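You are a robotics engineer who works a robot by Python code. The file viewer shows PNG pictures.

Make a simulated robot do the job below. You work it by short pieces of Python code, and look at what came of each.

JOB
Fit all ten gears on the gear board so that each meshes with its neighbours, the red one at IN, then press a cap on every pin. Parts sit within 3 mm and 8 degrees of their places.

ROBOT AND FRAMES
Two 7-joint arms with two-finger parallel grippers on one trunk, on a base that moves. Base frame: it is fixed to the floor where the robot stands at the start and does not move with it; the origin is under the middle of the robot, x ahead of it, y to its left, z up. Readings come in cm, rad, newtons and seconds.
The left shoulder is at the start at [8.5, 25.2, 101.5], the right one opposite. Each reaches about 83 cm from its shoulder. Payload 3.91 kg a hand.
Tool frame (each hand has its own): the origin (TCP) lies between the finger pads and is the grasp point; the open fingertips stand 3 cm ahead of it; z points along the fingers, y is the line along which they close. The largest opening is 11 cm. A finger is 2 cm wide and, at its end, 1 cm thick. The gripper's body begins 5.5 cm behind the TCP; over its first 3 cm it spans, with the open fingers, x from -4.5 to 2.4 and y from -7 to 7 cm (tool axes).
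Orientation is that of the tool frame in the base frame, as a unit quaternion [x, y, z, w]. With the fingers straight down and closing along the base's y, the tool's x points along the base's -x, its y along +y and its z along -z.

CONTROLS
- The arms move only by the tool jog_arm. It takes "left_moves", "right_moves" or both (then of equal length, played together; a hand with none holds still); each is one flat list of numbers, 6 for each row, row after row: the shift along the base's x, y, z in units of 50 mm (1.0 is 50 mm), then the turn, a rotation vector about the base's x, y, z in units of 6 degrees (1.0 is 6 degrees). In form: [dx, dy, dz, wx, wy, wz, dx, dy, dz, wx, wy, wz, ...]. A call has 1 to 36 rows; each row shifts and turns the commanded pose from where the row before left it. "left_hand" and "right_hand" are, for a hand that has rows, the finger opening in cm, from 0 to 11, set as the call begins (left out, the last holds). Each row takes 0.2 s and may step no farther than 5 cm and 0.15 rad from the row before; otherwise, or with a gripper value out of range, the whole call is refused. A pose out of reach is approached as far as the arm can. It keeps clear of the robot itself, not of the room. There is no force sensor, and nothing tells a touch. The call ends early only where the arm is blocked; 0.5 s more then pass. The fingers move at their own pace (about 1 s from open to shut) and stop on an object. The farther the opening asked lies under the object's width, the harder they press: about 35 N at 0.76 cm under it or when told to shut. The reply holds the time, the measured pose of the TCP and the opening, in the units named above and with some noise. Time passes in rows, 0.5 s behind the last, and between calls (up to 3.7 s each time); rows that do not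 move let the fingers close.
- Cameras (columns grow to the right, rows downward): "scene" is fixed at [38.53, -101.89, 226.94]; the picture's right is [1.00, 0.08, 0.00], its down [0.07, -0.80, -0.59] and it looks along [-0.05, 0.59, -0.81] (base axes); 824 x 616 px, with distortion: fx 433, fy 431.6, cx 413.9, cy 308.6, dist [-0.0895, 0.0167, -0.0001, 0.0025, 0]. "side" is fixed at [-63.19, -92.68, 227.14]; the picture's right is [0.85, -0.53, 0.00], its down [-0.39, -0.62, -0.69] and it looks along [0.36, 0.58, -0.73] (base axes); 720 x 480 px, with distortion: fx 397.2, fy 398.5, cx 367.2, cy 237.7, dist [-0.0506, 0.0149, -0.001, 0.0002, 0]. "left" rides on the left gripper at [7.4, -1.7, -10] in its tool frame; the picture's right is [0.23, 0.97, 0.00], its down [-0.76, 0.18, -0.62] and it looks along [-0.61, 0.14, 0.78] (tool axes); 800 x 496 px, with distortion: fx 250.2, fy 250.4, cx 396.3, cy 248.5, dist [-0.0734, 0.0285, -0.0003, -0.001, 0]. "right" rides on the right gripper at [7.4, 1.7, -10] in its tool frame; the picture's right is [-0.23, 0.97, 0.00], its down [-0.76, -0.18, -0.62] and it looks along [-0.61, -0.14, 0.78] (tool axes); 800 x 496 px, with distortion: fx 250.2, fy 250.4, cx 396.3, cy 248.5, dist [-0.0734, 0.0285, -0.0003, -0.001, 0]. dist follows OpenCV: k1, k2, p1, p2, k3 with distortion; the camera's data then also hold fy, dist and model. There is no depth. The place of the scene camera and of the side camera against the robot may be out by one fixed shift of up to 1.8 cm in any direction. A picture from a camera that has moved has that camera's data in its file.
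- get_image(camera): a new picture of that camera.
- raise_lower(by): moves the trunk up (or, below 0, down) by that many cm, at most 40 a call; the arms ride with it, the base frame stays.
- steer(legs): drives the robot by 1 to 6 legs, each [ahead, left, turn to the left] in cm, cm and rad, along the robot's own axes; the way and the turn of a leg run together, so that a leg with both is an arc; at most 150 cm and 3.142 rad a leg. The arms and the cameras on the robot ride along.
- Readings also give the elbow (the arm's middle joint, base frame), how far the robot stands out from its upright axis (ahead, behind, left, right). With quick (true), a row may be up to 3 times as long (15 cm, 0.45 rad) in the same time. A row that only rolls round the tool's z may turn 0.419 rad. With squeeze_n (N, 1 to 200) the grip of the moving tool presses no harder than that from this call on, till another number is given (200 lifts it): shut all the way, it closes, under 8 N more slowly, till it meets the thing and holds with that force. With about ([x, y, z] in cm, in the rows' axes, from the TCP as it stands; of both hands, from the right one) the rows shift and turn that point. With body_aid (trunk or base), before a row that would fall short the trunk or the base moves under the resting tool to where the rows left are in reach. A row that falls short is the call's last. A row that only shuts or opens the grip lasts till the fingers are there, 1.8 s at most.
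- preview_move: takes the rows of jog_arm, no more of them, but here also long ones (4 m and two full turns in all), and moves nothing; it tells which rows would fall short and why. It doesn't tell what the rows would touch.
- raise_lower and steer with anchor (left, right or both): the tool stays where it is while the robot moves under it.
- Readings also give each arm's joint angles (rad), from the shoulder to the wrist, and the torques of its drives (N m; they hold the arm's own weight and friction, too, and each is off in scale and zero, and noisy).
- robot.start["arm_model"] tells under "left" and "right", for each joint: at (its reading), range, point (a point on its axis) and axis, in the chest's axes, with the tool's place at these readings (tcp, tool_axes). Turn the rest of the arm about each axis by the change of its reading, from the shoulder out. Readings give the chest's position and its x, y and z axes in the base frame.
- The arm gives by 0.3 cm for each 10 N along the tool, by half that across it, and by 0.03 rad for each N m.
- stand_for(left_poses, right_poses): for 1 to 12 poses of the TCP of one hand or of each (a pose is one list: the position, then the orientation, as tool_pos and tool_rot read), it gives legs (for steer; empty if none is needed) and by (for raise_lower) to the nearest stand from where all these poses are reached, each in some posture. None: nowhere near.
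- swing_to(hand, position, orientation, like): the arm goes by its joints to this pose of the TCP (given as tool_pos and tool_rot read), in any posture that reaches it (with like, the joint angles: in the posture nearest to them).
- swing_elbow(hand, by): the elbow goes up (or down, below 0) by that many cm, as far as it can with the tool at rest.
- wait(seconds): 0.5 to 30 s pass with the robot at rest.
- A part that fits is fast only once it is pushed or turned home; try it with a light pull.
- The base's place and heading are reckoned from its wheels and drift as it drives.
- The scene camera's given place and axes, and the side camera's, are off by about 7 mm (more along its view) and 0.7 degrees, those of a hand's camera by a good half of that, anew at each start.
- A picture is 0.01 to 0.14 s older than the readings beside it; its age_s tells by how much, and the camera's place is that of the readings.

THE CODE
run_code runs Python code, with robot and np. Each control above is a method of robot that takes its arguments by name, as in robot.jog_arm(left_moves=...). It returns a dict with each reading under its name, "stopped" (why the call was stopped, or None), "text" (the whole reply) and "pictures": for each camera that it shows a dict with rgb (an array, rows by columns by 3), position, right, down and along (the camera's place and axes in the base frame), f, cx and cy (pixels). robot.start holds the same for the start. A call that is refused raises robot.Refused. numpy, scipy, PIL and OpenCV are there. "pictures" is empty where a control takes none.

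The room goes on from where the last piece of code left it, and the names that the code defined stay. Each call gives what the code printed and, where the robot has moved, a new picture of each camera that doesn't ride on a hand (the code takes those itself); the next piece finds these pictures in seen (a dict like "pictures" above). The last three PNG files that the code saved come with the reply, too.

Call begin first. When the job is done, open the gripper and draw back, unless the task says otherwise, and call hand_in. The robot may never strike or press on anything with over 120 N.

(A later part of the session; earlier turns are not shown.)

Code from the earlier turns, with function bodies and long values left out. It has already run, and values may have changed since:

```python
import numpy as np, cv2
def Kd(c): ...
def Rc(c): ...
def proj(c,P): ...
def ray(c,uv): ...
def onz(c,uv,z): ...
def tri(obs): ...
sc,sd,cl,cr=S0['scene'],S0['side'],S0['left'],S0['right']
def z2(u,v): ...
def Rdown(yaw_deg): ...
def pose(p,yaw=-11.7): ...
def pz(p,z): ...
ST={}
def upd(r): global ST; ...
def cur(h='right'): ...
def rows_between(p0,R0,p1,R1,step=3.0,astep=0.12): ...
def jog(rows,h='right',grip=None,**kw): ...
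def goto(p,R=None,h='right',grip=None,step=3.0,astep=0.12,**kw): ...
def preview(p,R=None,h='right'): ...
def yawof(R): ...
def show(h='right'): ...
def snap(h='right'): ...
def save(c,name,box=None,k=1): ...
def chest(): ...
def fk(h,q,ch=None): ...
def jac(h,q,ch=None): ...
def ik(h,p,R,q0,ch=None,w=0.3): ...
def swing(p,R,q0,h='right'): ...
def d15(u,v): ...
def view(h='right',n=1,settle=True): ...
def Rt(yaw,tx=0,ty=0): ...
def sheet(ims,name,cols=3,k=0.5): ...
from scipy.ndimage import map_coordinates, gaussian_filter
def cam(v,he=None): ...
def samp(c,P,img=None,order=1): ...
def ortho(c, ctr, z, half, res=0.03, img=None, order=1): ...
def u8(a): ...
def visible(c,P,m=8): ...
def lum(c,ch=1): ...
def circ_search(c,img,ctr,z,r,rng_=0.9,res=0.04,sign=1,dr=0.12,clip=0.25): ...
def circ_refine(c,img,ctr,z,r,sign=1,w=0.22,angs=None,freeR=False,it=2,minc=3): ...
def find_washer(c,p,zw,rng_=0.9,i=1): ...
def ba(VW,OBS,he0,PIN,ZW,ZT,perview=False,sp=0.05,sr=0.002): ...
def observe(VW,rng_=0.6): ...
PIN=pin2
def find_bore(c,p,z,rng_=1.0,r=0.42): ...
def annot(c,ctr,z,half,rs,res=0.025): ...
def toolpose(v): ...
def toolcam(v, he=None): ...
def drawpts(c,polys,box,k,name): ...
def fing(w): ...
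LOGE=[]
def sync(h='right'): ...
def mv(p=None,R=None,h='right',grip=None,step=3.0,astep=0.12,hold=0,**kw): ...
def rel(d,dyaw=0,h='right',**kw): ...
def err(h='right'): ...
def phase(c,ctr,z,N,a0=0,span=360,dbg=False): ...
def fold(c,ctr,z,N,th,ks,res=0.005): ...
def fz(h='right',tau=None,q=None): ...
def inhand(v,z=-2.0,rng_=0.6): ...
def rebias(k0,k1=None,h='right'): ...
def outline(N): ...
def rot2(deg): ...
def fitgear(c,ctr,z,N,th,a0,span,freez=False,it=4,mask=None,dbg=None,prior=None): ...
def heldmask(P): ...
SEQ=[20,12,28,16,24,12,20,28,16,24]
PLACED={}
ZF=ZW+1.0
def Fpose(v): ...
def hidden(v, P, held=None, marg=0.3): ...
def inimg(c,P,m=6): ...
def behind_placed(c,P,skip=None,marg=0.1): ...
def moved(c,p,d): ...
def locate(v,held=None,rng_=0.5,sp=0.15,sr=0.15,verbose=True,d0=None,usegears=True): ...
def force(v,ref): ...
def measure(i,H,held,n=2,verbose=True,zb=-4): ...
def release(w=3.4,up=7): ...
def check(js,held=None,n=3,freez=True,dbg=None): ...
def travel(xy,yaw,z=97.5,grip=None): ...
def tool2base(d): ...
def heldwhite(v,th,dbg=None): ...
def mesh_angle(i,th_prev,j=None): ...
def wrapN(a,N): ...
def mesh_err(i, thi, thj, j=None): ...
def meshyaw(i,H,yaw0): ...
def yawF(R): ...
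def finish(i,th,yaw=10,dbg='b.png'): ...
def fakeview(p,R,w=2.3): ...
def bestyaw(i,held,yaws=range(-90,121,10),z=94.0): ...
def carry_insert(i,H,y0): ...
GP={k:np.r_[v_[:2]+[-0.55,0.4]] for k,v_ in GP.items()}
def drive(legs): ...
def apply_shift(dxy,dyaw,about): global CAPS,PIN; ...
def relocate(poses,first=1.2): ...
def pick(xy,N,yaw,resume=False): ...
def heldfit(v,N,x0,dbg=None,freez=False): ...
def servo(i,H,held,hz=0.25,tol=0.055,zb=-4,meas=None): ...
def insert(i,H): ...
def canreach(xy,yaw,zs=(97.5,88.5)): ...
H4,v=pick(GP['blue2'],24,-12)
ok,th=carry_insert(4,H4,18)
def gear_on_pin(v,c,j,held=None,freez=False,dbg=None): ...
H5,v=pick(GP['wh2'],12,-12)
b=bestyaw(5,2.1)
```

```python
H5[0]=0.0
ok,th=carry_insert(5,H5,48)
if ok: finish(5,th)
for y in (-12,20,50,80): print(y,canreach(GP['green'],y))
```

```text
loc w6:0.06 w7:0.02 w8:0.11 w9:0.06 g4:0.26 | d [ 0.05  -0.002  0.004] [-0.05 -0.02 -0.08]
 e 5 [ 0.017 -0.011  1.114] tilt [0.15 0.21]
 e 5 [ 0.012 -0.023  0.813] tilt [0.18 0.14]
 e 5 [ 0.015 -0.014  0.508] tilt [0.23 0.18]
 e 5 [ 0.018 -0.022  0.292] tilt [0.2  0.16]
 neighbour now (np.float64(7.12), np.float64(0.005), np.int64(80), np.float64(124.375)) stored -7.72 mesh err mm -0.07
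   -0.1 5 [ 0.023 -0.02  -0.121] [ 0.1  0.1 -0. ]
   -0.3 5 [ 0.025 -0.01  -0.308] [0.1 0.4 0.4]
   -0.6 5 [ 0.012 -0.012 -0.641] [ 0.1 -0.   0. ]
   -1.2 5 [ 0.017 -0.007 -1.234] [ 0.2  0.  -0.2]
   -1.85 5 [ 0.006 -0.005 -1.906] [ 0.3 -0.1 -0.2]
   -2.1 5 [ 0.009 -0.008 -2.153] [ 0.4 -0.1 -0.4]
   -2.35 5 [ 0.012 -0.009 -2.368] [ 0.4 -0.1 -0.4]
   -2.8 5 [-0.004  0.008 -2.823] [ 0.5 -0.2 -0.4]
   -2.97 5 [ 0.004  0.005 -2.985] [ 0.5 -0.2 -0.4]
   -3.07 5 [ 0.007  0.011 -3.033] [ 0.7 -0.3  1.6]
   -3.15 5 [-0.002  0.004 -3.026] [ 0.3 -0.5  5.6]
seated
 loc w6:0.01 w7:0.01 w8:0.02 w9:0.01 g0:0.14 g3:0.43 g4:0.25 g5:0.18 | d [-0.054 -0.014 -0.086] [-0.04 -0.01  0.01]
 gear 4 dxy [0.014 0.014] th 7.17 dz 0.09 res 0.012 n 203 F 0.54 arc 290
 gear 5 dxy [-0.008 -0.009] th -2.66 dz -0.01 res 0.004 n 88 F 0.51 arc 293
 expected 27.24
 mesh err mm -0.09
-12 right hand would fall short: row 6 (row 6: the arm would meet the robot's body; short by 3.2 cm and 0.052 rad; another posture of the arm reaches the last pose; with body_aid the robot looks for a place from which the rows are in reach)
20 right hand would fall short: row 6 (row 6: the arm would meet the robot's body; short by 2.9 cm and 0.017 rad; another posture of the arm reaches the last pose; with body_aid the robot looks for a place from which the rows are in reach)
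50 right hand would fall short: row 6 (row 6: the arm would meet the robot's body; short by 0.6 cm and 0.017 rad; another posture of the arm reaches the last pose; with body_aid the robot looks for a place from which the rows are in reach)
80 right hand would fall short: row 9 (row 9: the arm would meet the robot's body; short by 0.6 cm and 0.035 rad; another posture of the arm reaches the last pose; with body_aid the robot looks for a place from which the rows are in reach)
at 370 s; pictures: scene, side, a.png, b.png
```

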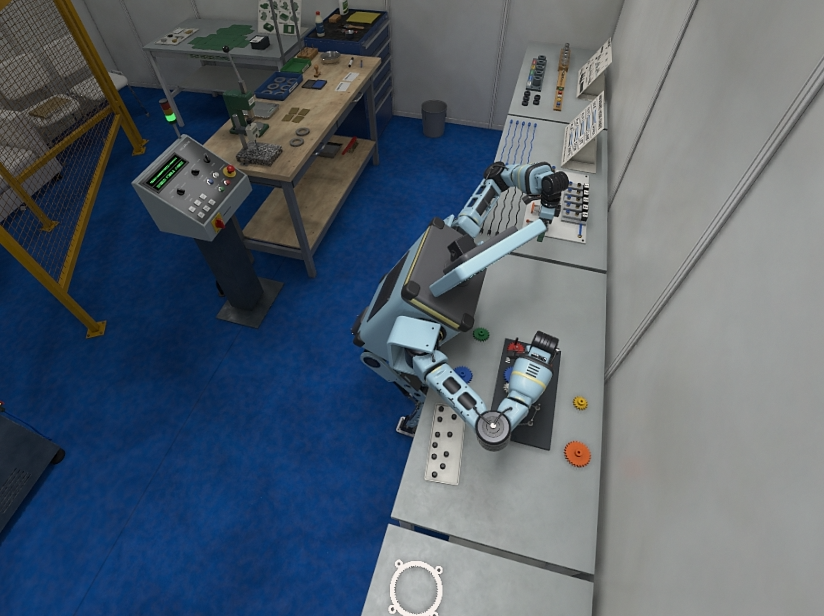

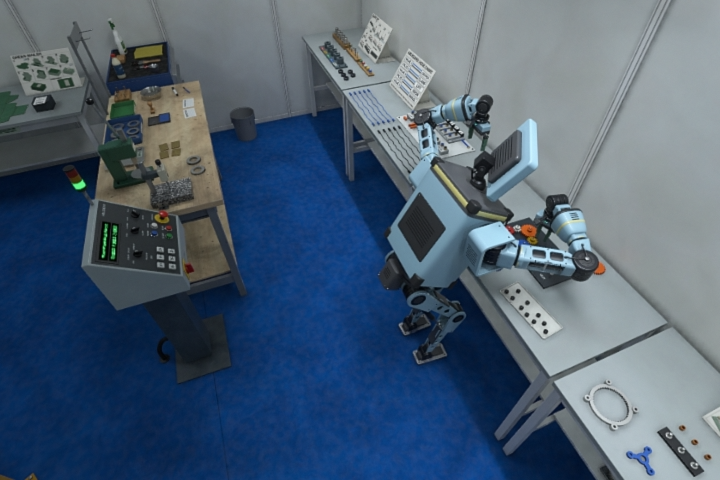

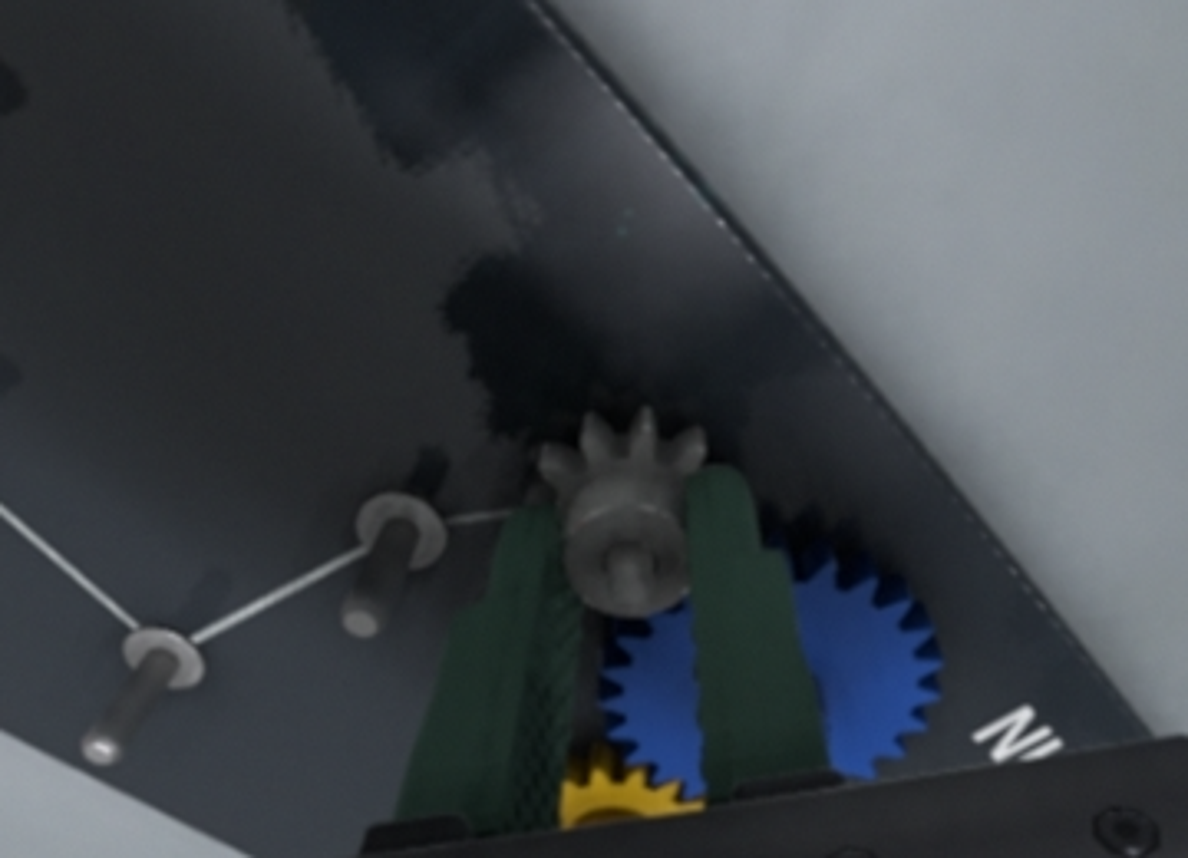

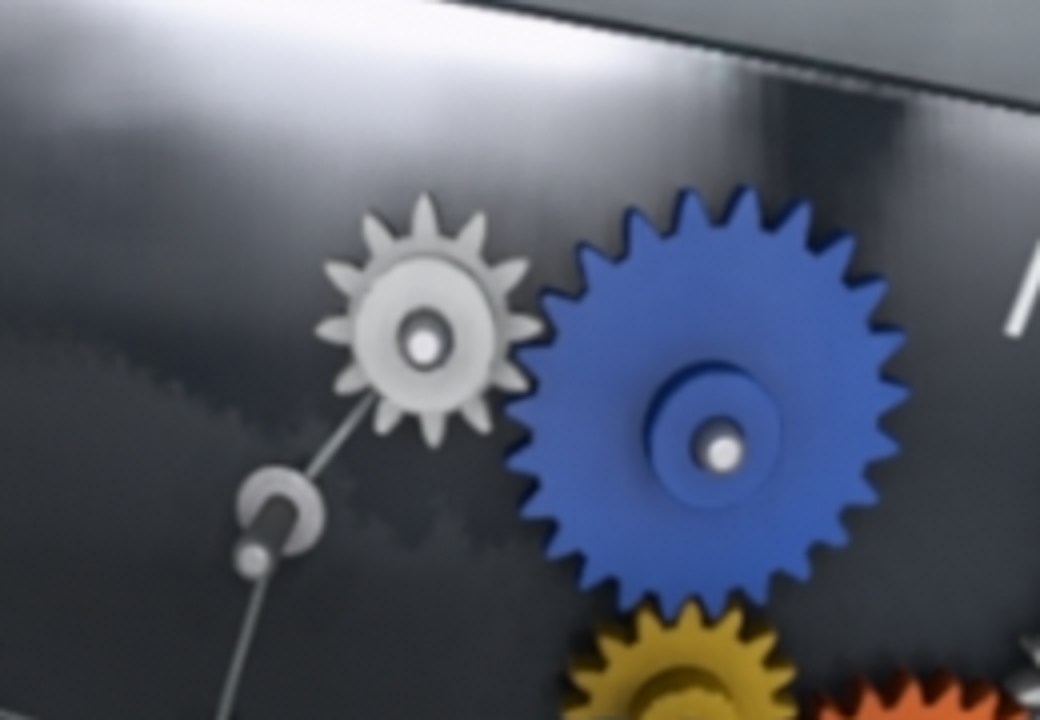

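```python
def drive(legs):
    upd(robot.steer(legs=legs)); upd(robot.wait(seconds=0.5)); print('base',ST['robot x, y, heading']); sync()
drive([[-9,0,0]])
k0=len(LOGE)
v=relocate([([73,-36],-12),([75,-31],-12),([71,-33],20),([72,-40],-12),([70,-31],10)]); rebias(k0)
v,c,o=check([4,5]); print(PLACED); PLACED.update(o)
t=canreach(GP['green'],20); print(t)
if 'every row' in t:
    H6,v=pick(GP['green'],20,20); show()
    b=bestyaw(6,3.3); print(b[:5])
```

```text
base [23.01, -4.86, -0.201]
 loc w6:0.02 w7:0.03 w8:0.05 w9:0.03 g3:0.39 g4:0.02 g5:0.18 | d [-0.013 -0.047 -0.059] [-0.14 -0.13 -0.19]
 first [-0.01  0.04] 0.19
 loc w6:0.08 w7:0.02 w8:0.01 w9:0.06 g2:0.31 g3:0.38 g4:0.11 g5:0.08 | d [-0.166 -0.012 -0.02 ] [-0.03 -0.12  0.06]
 loc w6:0.03 w7:0.02 w8:0.03 w9:0.03 g4:0.12 g5:0.13 | d [-0.161 -0.042  0.034] [-0.16 -0.09  0.1 ]
 loc w6:0.03 w8:0.08 w9:0.05 g3:0.45 g5:0.08 | d [-0.033  0.083 -0.011] [-0.06 -0.    0.23]
 loc w6:0.01 w8:0.03 w9:0.02 g4:0.22 g5:0.22 | d [ 0.022  0.061 -0.092] [-0.07 -0.16  0.11]
 then [ 0.1  -0.02 -0.13]
rebias [-0.05  -0.01  -0.01  -0.032  0.012  0.191]
 loc w6:0.03 w8:0.07 w9:0.05 g4:0.25 g5:0.28 | d [ 0.11   0.033 -0.066] [-0.01 -0.08  0.02]
 gear 4 dxy [0.012 0.018] th 7.30 dz 0.15 res 0.014 n 204 F 0.54 arc 290
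 gear 5 dxy [-0.018 -0.008] th -2.62 dz 0.14 res 0.004 n 87 F 0.53 arc 293
{0: np.float64(6.924875169697888), 1: np.float64(6.929063415597751), 2: np.float64(2.797692372275429), 3: np.float64(-1.810190403386643), 4: np.float64(7.233294710518701), 5: np.float64(-2.599401652790005)}
every row is in reach
 bore [-0.513  0.81 ] 0.43 0.88 1.0
 bore [0.1   0.007] fit [ 0.081  0.011 -5.    -2.854 -0.017] 0.012 dz 0.08
 bore [0.05  0.004] fit [-0.017  0.039 -5.    -2.89  -0.016] 0.014 dz 0.09
  z 89.15 [ 0.1 -0.1  0. ];  z 89.03 [ 0.1 -0.   0.1];  z 88.93 [ 0.2 -0.5  0.7];  z 88.84 [ 0.  -0.4  2.7];
 width 2.24
 held [-0.002  0.057 -3.    -2.829 -0.022] 0.007 94 free z [ 0.005  0.057 -3.012 -2.801 -0.022] bore [-0.007  0.031] w 2.24
right [55.63 -8.08 91.79] yaw 20.04 tilt [-0.02  0.11] w 2.24 q [2.028, 0.133, -1.536, 2.053, 1.541, -1.616, 1.372]
[(np.float64(2.98), 10, ['g3', 'g4', 'g5', 'w8', 'w9']), (np.float64(2.98), 0, ['g3', 'g4', 'g5', 'w8', 'w9']), (np.float64(2.82), 60, ['w7', 'w8', 'w9']), (np.float64(2.82), 50, ['w7', 'w8', 'w9']), (np.float64(2.58), 30, ['g4', 'g5', 'w8', 'w9'])]
at 397 s; pictures: scene, side, a.png
```

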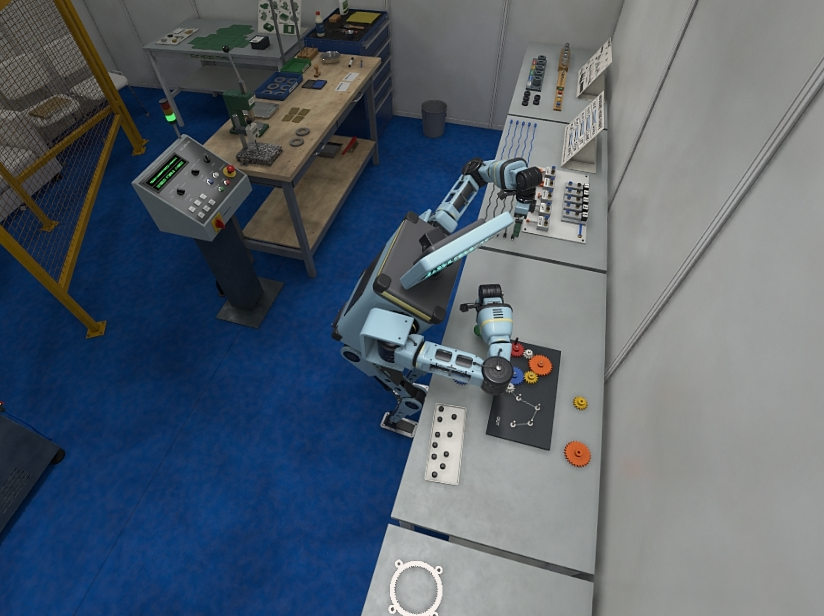

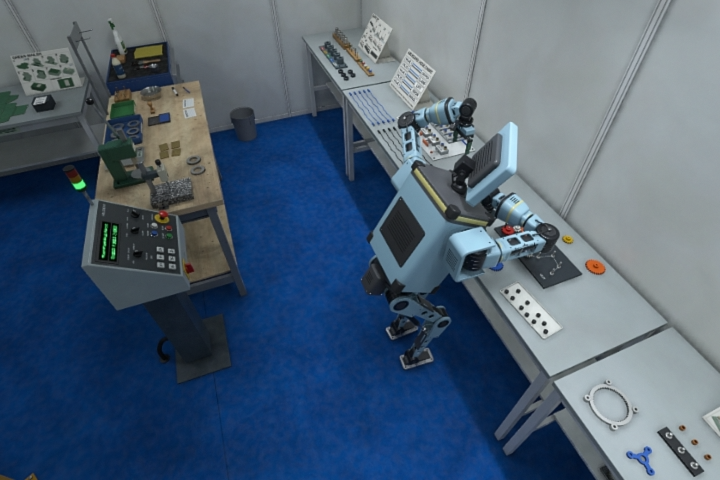

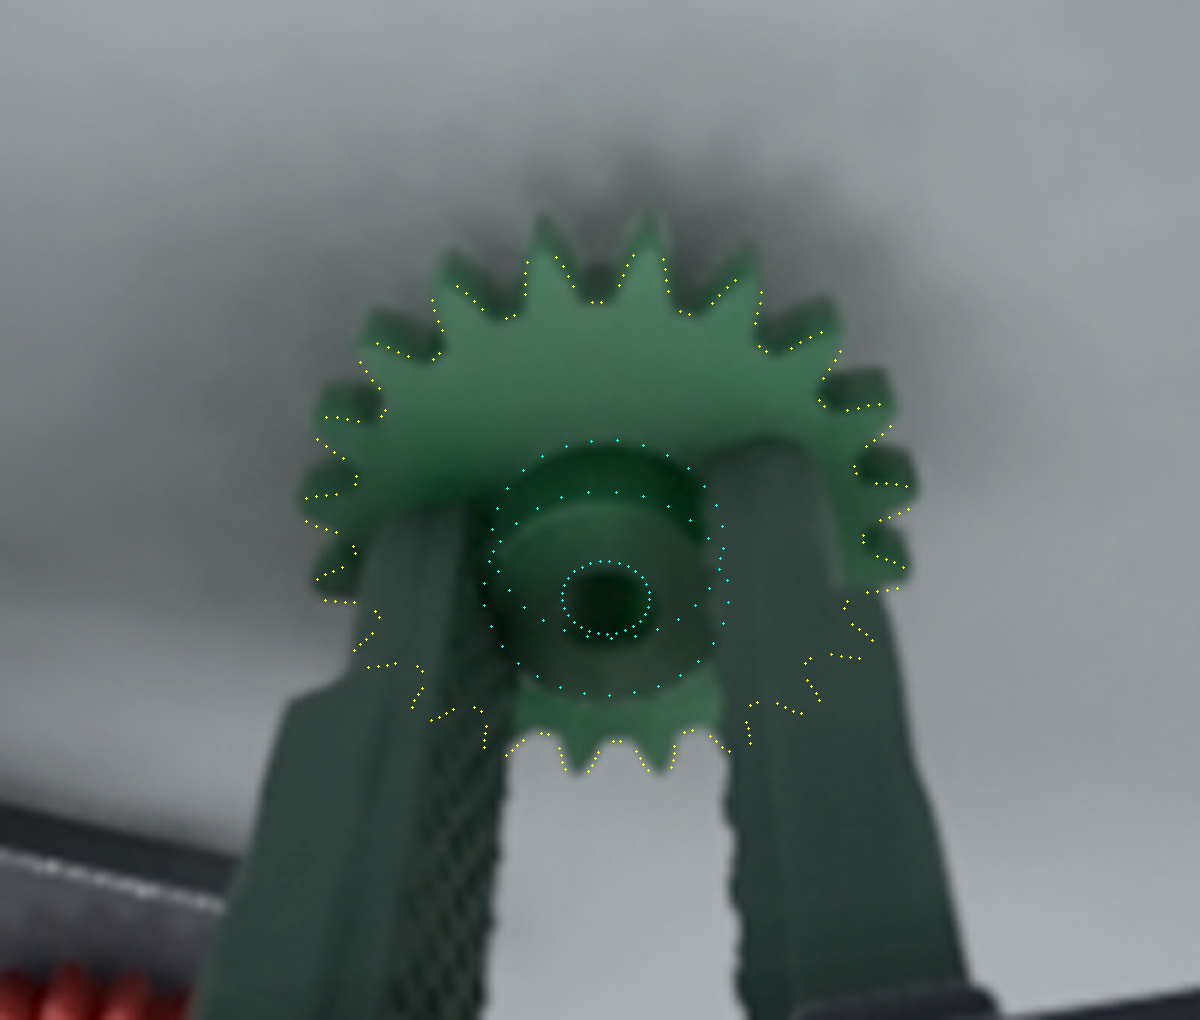

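```python
ok,th=carry_insert(6,H6,5)
if ok: finish(6,th)
```

```text
loc w8:0.04 w9:0.03 g3:0.26 g4:0.17 g5:0.15 | d [ 0.156 -0.092 -0.03 ] [-0.05 -0.05  0.  ]
 e 5 [0.06  0.037 1.054] tilt [-0.14 -0.06]
 e 5 [-0.035  0.03   0.837] tilt [-0.12  0.  ]
 e 5 [0.06  0.043 0.51 ] tilt [-0.21  0.03]
 e 5 [-0.035 -0.031  0.247] tilt [-0.13 -0.03]
 neighbour now (np.float64(-2.53), np.float64(0.003), np.int64(71), np.float64(210.0)) stored -2.62 mesh err mm -0.18
   -0.1 5 [-0.02  -0.034 -0.106] [ 0.1  0.1 -0. ]
   -0.3 5 [-0.014 -0.027 -0.332] [ 0.   0.2 -0.1]
   -0.6 5 [-0.005 -0.025 -0.599] [ 0.2  0.1 -0.1]
   -1.2 6 [-0.003 -0.014 -1.157] [ 0.2  0.  -0.2]
   -1.85 6 [ 0.004 -0.033 -1.822] [ 0.2 -0.1 -0.2]
   -2.1 6 [ 0.011 -0.032 -2.089] [ 0.2  0.  -0.2]
   -2.35 6 [ 0.013 -0.026 -2.307] [ 0.2  0.  -0.2]
   -2.8 5 [ 0.014 -0.025 -2.777] [ 0.3 -0.1 -0.1]
   -2.97 5 [ 0.012 -0.019 -2.947] [ 0.3 -0.2 -0.2]
   -3.07 5 [ 0.016 -0.016 -3.022] [ 0.2 -0.1  1. ]
   -3.15 5 [ 0.017 -0.018 -3.024] [ 0.3 -0.2  3.2]
   -3.23 5 [ 0.017 -0.016 -3.022] [ 0.1 -0.6  5.1]
seated
 loc w7:0.01 w8:0.06 w9:0.04 g3:0.27 g4:0.16 g5:0.26 g6:0.24 | d [ 0.029 -0.031 -0.044] [-0.05 -0.04 -0.02]
 gear 5 dxy [-0.015  0.004] th -2.27 dz -0.00 res 0.005 n 75 F 0.43 arc 229
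 gear 6 dxy [ 0.014 -0.01 ] th 8.68 dz 0.09 res 0.010 n 183 F 0.54 arc 321
 expected 8.61
 mesh err mm -0.05
at 423 s; pictures: scene, side, a.png, b.png
```

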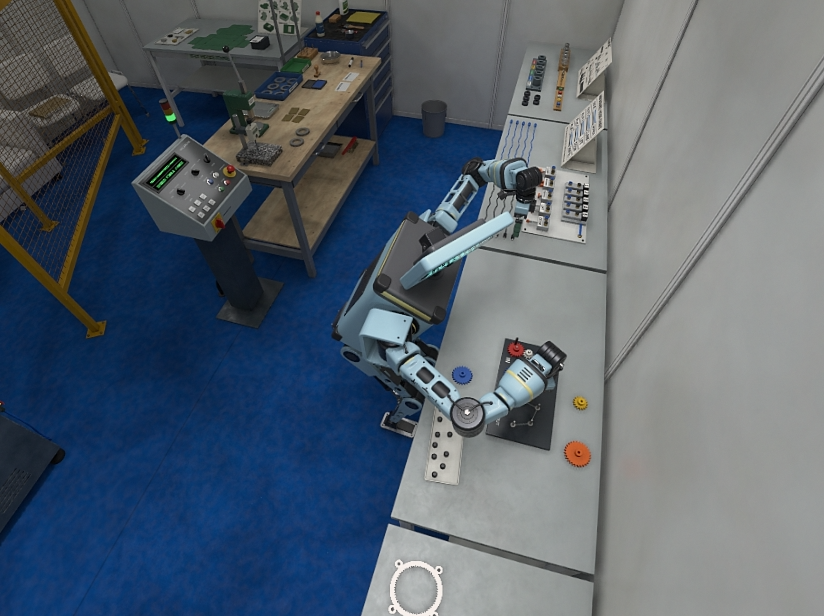

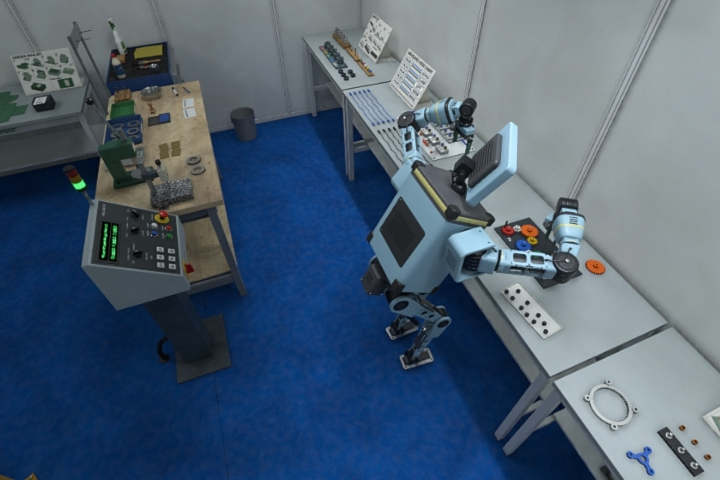

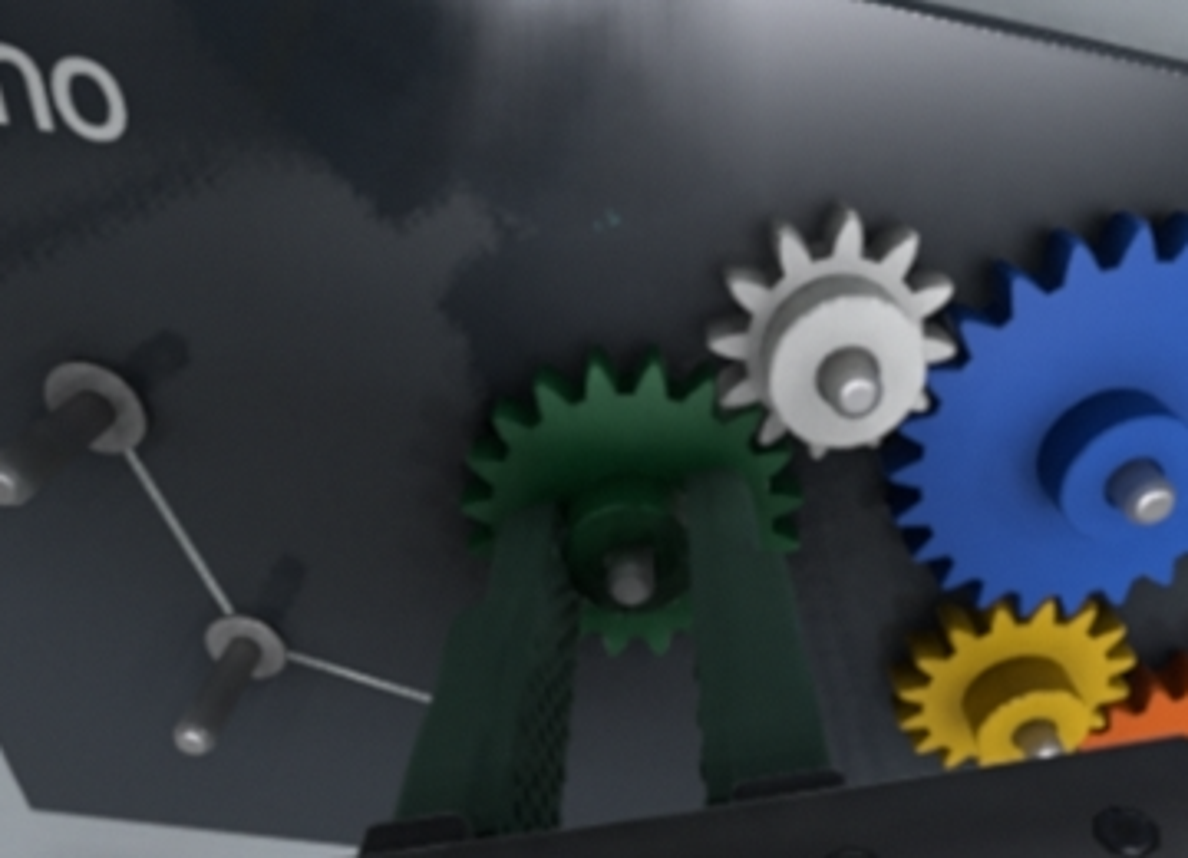

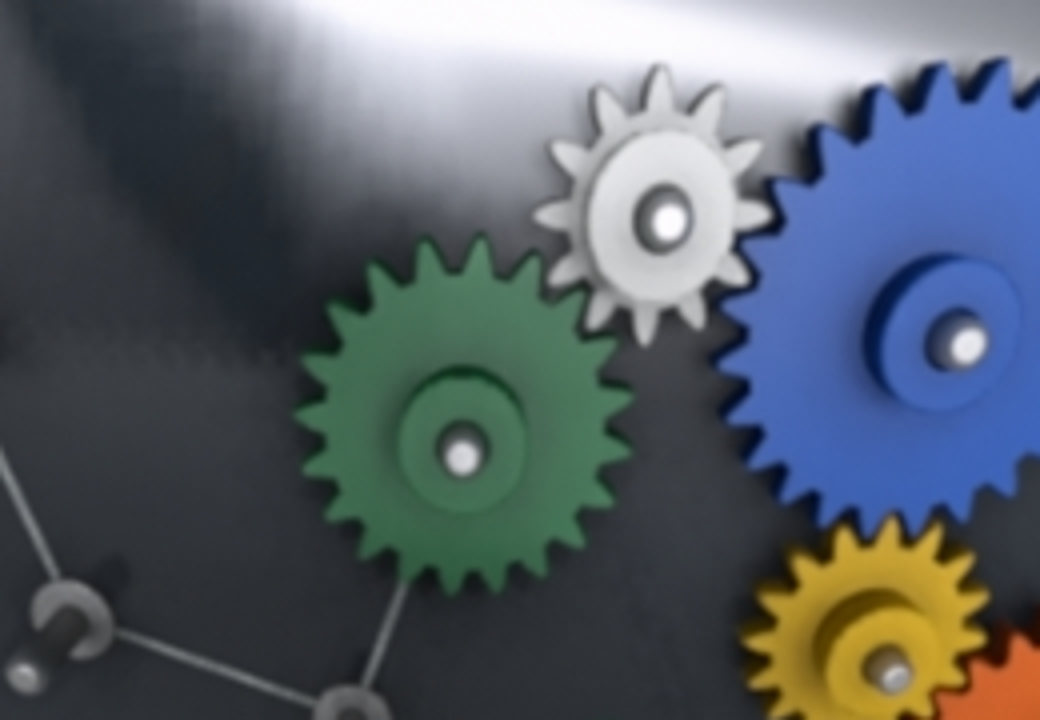

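```python
drive([[8.5,-3,0]])
k0=len(LOGE)
v=relocate([([75,-38],-12),([76,-34],-12),([72,-36],20),([73,-41],-12),([74,-36],10)]); rebias(k0)
v,c,o=check([5,6]); print(PLACED); PLACED.update(o)
t=canreach(GP['or1'],-12); print(t)
if 'every row' in t:
    H7,v=pick(GP['or1'],28,-12); show()
    b=bestyaw(7,4.5); print(b[:5])
```

```text
base [30.68, -9.26, -0.195]
 loc w7:0.04 w8:0.09 w9:0.05 g3:0.06 g6:0.21 | d [ 0.198 -0.073 -0.104] [-0.16 -0.25 -0.05]
 first [-0.2   0.07] 0.05
 loc w7:0.05 w8:0.03 w9:0.02 g2:0.11 g3:0.24 g4:0.23 g6:0.17 | d [-0.096  0.025 -0.073] [-0.15 -0.25  0.07]
 loc w7:0.02 w8:0.07 w9:0.05 g3:0.30 g4:0.11 g5:0.23 g6:0.23 | d [-0.018 -0.005  0.045] [-0.02 -0.11 -0.06]
 loc w7:0.03 w8:0.02 w9:0.02 g3:0.15 g6:0.14 | d [-0.138  0.101  0.088] [-0.04 -0.2   0.09]
 loc w7:0.01 w8:0.03 w9:0.01 g3:0.19 g4:0.05 g5:0.20 g6:0.10 | d [-0.061  0.147 -0.037] [-0.18 -0.12  0.14]
 then [ 0.09 -0.06 -0.06]
rebias [-0.023  0.063  0.097 -0.118 -0.019  0.036]
 loc w7:0.03 w8:0.05 w9:0.01 g3:0.23 g4:0.13 g5:0.20 g6:0.16 | d [ 0.045  0.035 -0.036] [-0.04 -0.02  0.07]
 gear 5 dxy [-0.011 -0.003] th -2.37 dz -0.14 res 0.005 n 72 F 0.42 arc 229
 gear 6 dxy [ 0.008 -0.007] th 8.59 dz 0.08 res 0.010 n 183 F 0.52 arc 321
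{0: np.float64(6.908912224248903), 1: np.float64(6.913100470148766), 2: np.float64(2.781729426826444), 3: np.float64(-1.826153348835628), 4: np.float64(7.288042404319717), 5: np.float64(-2.288038582421193), 6: np.float64(8.668819999043231)}
every row is in reach
 bore [-0.093  0.295] 0.43 0.97 0.99
 bore [0.062 0.028] fit [ 0.086  0.013 -5.    -4.164 -0.009] 0.016 dz 0.10
 bore [-0.058  0.081] fit [-0.034  0.073 -5.    -4.12  -0.008] 0.016 dz 0.09
  z 89.15 [ 0.  -0.   0.2];  z 89.03 [-0.   0.   0.1];  z 88.93 [ 0.  -0.2  2.4];
 width 2.32
 held [-0.026  0.057 -3.    -4.193 -0.017] 0.011 153 free z [-0.036  0.058 -2.979 -4.227 -0.019] bore [0.004 0.074] w 2.32
right [ 87.69 -52.95  92.18] yaw -12.06 tilt [ 0.23 -0.02] w 2.32 q [1.962, 0.62, -1.375, 1.082, 1.431, -1.644, 0.461]
[(np.float64(2.71), 10, ['g3', 'g6', 'w8', 'w9']), (np.float64(2.71), 0, ['g3', 'g6', 'w8', 'w9']), (np.float64(2.71), -10, ['g3', 'g6', 'w8', 'w9']), (np.float64(2.31), 90, ['g5', 'w8', 'w9']), (np.float64(2.27), 40, ['g3', 'g5', 'g6', 'w8'])]
at 448 s; pictures: scene, side, a.png
```

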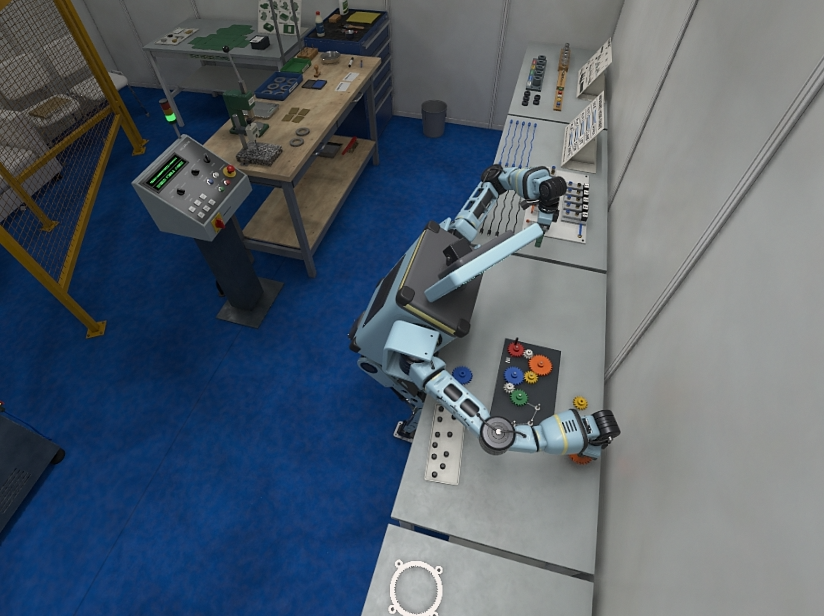

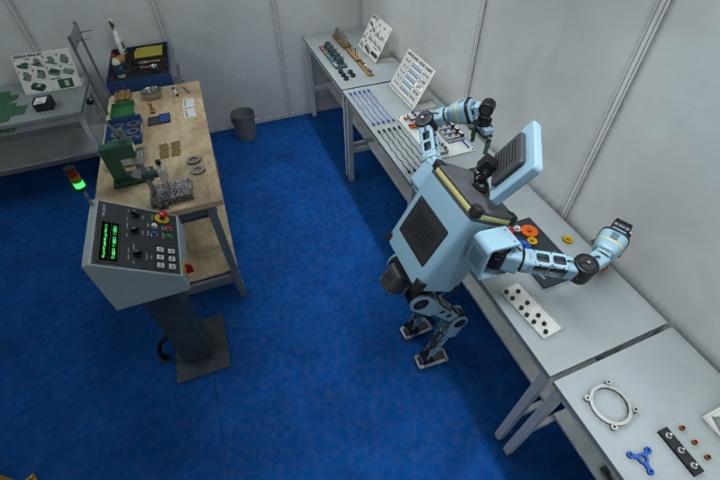

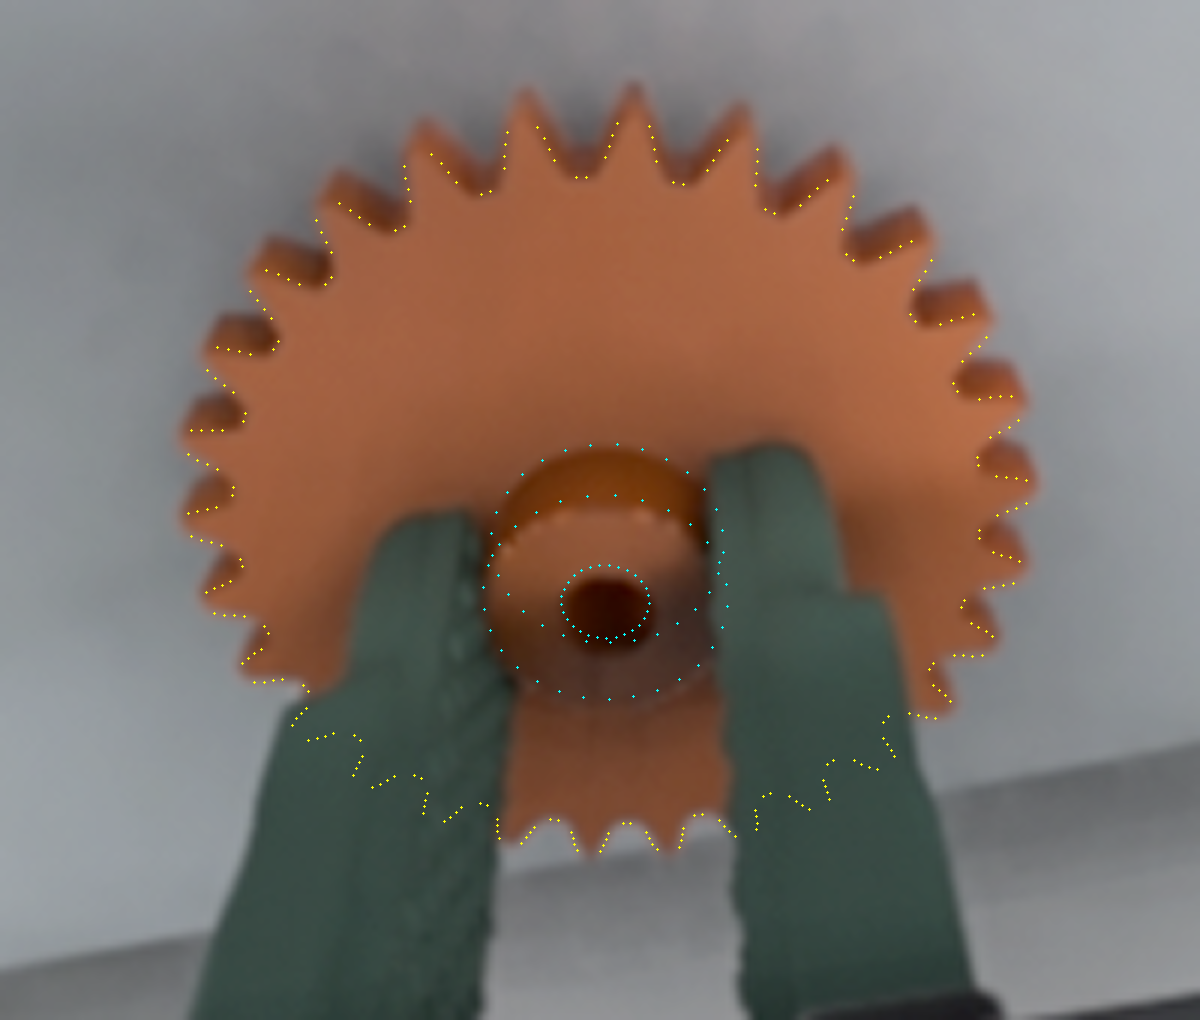

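```python
ok,th=carry_insert(7,H7,0)
if ok:
    finish(7,th)
    H8,v=pick(GP['yel2'],16,-12); show()
    b=bestyaw(8,2.7); print(b[:5])
```

```text
loc w8:0.08 w9:0.06 g3:0.27 g6:0.13 | d [-0.04   0.031 -0.077] [-0.   -0.06  0.  ]
 e 5 [0.049 0.001 1.127] tilt [ 0.08 -0.08]
 e 5 [-0.02   0.003  0.815] tilt [-0.01 -0.05]
 e 5 [-0.015  0.001  0.538] tilt [-0.04 -0.06]
 e 5 [-0.007  0.002  0.234] tilt [ 0.07 -0.05]
 neighbour now (np.float64(8.75), np.float64(0.013), np.int64(180), np.float64(321.0)) stored 8.59 mesh err mm 0.04
   -0.1 5 [-0.006 -0.002 -0.08 ] [0.  0.  0.2]
   -0.3 5 [ 0.009 -0.046 -0.236] [-0.2  1.1  1.1]
   -0.6 5 [-0.005 -0.025 -0.564] [-0.3  0.9  0.1]
   -1.2 5 [ 0.022 -0.006 -1.139] [-0.2 -0.1 -0.2]
   -1.85 5 [ 0.01  -0.015 -1.857] [-0.   0.2 -0.3]
   -2.1 5 [ 0.009 -0.017 -2.089] [ 0.1 -0.  -0.1]
   -2.35 5 [ 0.01  -0.016 -2.312] [ 0.1 -0.1 -0.1]
   -2.8 5 [ 0.009 -0.016 -2.743] [ 0.1 -0.1 -0.1]
   -2.97 5 [ 0.02   0.011 -2.842] [-2.   0.3  0.4]
   -3.07 5 [ 0.016  0.002 -2.943] [-2.7  1.3  0.8]
   -3.15 5 [ 0.013 -0.009 -3.003] [-2.6  1.2  0.8]
   -3.23 5 [ 0.014 -0.008 -3.006] [-2.6  1.2  2. ]
   -3.3 5 [ 0.016 -0.008 -3.015] [-2.5 -0.3  4.2]
seated
 loc w8:0.02 g3:0.26 g6:0.27 g7:0.20 | d [-0.045  0.133  0.021] [ 0.01  0.01 -0.  ]
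 gear 6 dxy [-0.013 -0.007] th 8.68 dz 0.09 res 0.015 n 113 F 0.49 arc 191
 gear 7 dxy [-0.014 -0.006] th -5.71 dz 0.13 res 0.017 n 258 F 0.52 arc 325
 expected 7.10
 mesh err mm 0.12
 bore [-0.338  0.275] 0.42 0.97 1.0
 bore [0.082 0.071] fit [ 0.093  0.045 -5.     2.439 -0.016] 0.007 dz 0.03
 bore [-0.063  0.107] fit [-0.041  0.108 -5.     2.279 -0.017] 0.007 dz 0.01
  z 89.15 [-0.1 -0.1  0.1];  z 89.03 [-0.  -0.   0.1];  z 88.93 [-0.2 -0.   0.7];  z 88.84 [ 0.1 -0.2  2.8];
 width 2.22
 held [ 0.011  0.057 -3.     2.046 -0.009] 0.002 51 free z [-0.005  0.057 -2.969  1.937 -0.011] bore [0.03  0.044] w 2.22
right [ 91.06 -34.38  91.81] yaw -11.93 tilt [0.13 0.1 ] w 2.22 q [1.979, 0.283, -1.379, 1.059, 1.407, -1.665, 0.771]
[(np.float64(1.5), 60, ['g6', 'w9']), (np.float64(1.5), 50, ['g6', 'w9']), (np.float64(1.5), 40, ['g6', 'w9']), (np.float64(1.5), 30, ['g6', 'w9']), (np.float64(1.5), 20, ['g6', 'w9'])]
at 488 s; pictures: scene, side, b.png, a.png
```

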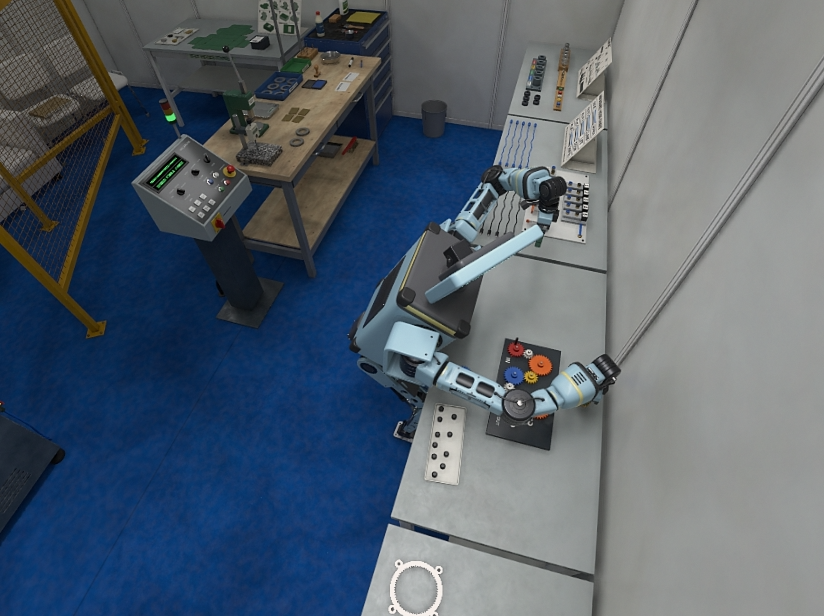

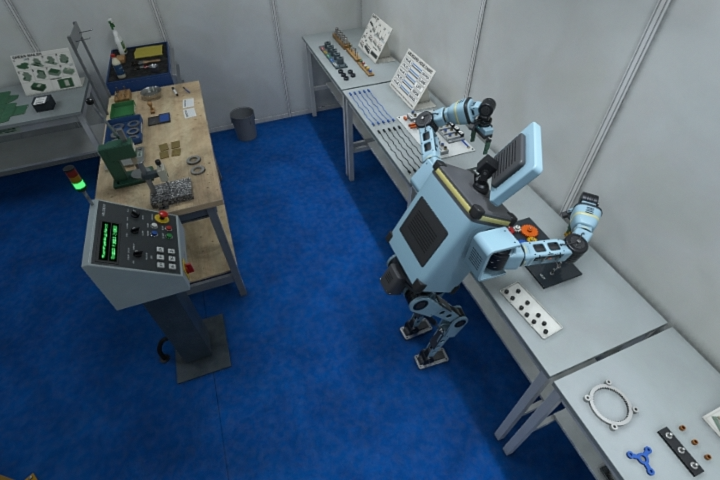

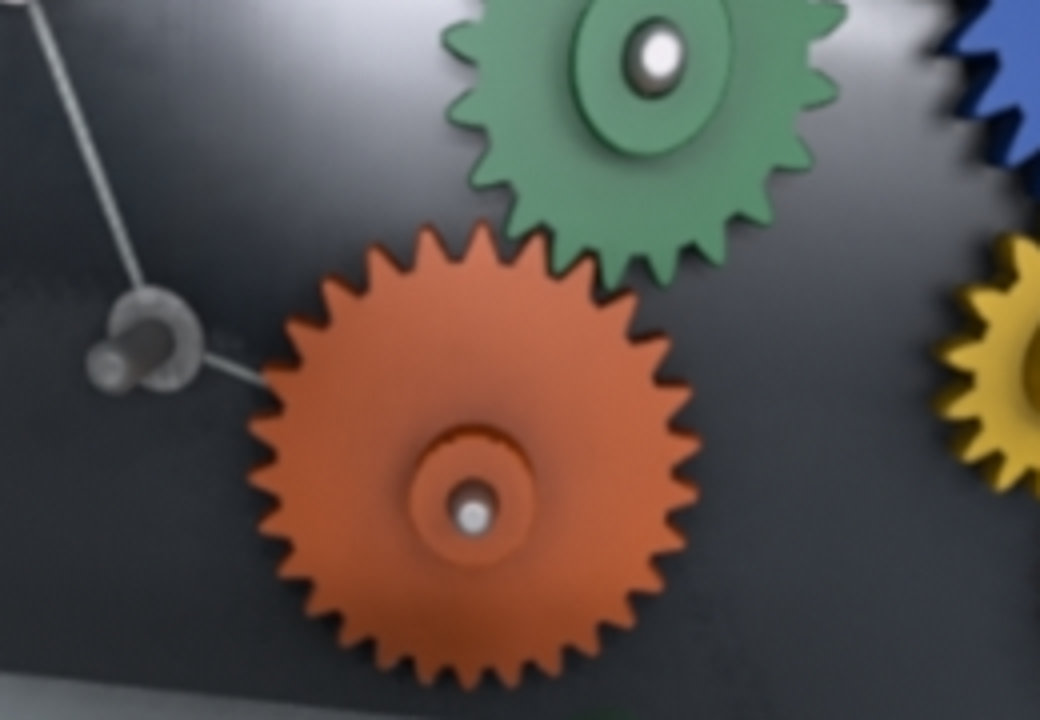

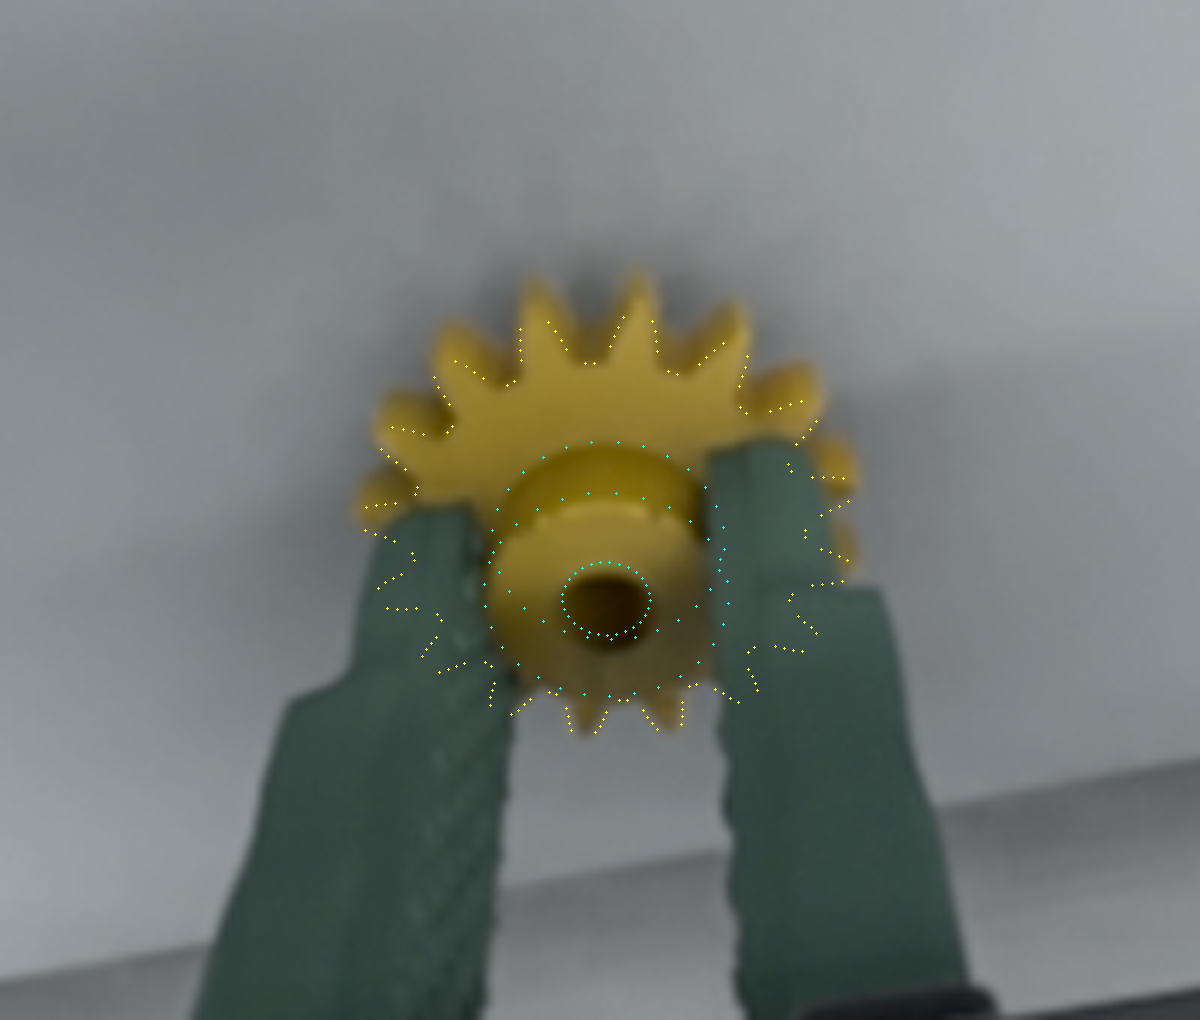

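```python
print([x for x in b if -30<=x[1]<=30])
ok,th=carry_insert(8,H8,5)
if ok: finish(8,th)
```

```text
[(np.float64(1.5), 30, ['g6', 'w9']), (np.float64(1.5), 20, ['g6', 'w9']), (np.float64(1.5), 10, ['g6', 'w9']), (np.float64(1.5), 0, ['g6', 'w9']), (np.float64(1.5), -10, ['g6', 'w9']), (np.float64(1.5), -20, ['g7', 'w9']), (np.float64(1.5), -30, ['g7', 'w9'])]
 loc w9:0.00 g5:0.09 g6:0.20 | d [-0.067  0.015  0.01 ] [0.   0.01 0.01]
 e 4 [ 0.017 -0.016  1.128] tilt [0.01 0.14]
 e 4 [ 0.008 -0.02   0.807] tilt [-0.08  0.08]
 e 5 [ 0.008 -0.024  0.495] tilt [-0.03  0.08]
 e 5 [ 0.012 -0.026  0.281] tilt [0.05 0.09]
 neighbour now (np.float64(-5.89), np.float64(0.005), np.int64(78), np.float64(94.82142857142857)) stored -5.71 mesh err mm 0.00
   -0.1 5 [ 0.005 -0.027 -0.009] [0.1 0.  0.2]
   -0.3 5 [ 0.017  0.009 -0.313] [ 0.1 -0.1  0. ]
   -0.6 5 [ 0.023  0.004 -0.577] [ 0.1 -0.1 -0.1]
   -1.2 5 [ 0.01   0.01  -1.169] [ 0.1 -0.2 -0.2]
   -1.85 5 [ 0.013  0.016 -1.754] [ 0.2 -0.1 -0.1]
   -2.1 5 [ 0.011  0.014 -2.043] [ 0.3 -0.2 -0.1]
   -2.35 5 [ 0.015  0.01  -2.28 ] [ 0.1 -0.2 -0.1]
   -2.8 3 [-0.008  0.012 -2.805] [ 0.2 -0.2 -0.3]
   -2.97 3 [-0.007  0.006 -2.955] [ 0.2 -0.3 -0.1]
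   -3.07 3 [-0.01   0.012 -3.029] [ 0.2 -0.3  0.5]
   -3.15 3 [-0.01   0.013 -3.029] [ 0.2 -0.2  0.5]
   -3.23 3 [-0.009  0.013 -3.03 ] [ 0.2 -0.4  2.9]
   -3.3 3 [-0.009  0.013 -3.031] [-0.  -0.5  5.1]
seated
 loc g3:0.11 g7:0.37 g8:0.24 | d [ 0.049 -0.102 -0.064] [-0.03 -0.02 -0.01]
 gear 7 dxy [-0.023  0.013] th -5.70 dz 0.09 res 0.014 n 239 F 0.53 arc 293
 gear 8 dxy [ 0.011 -0.012] th -4.68 dz 0.09 res 0.007 n 140 F 0.55 arc 304
 expected 17.14
 mesh err mm 0.28
at 514 s; pictures: scene, side, a.png, b.png
```

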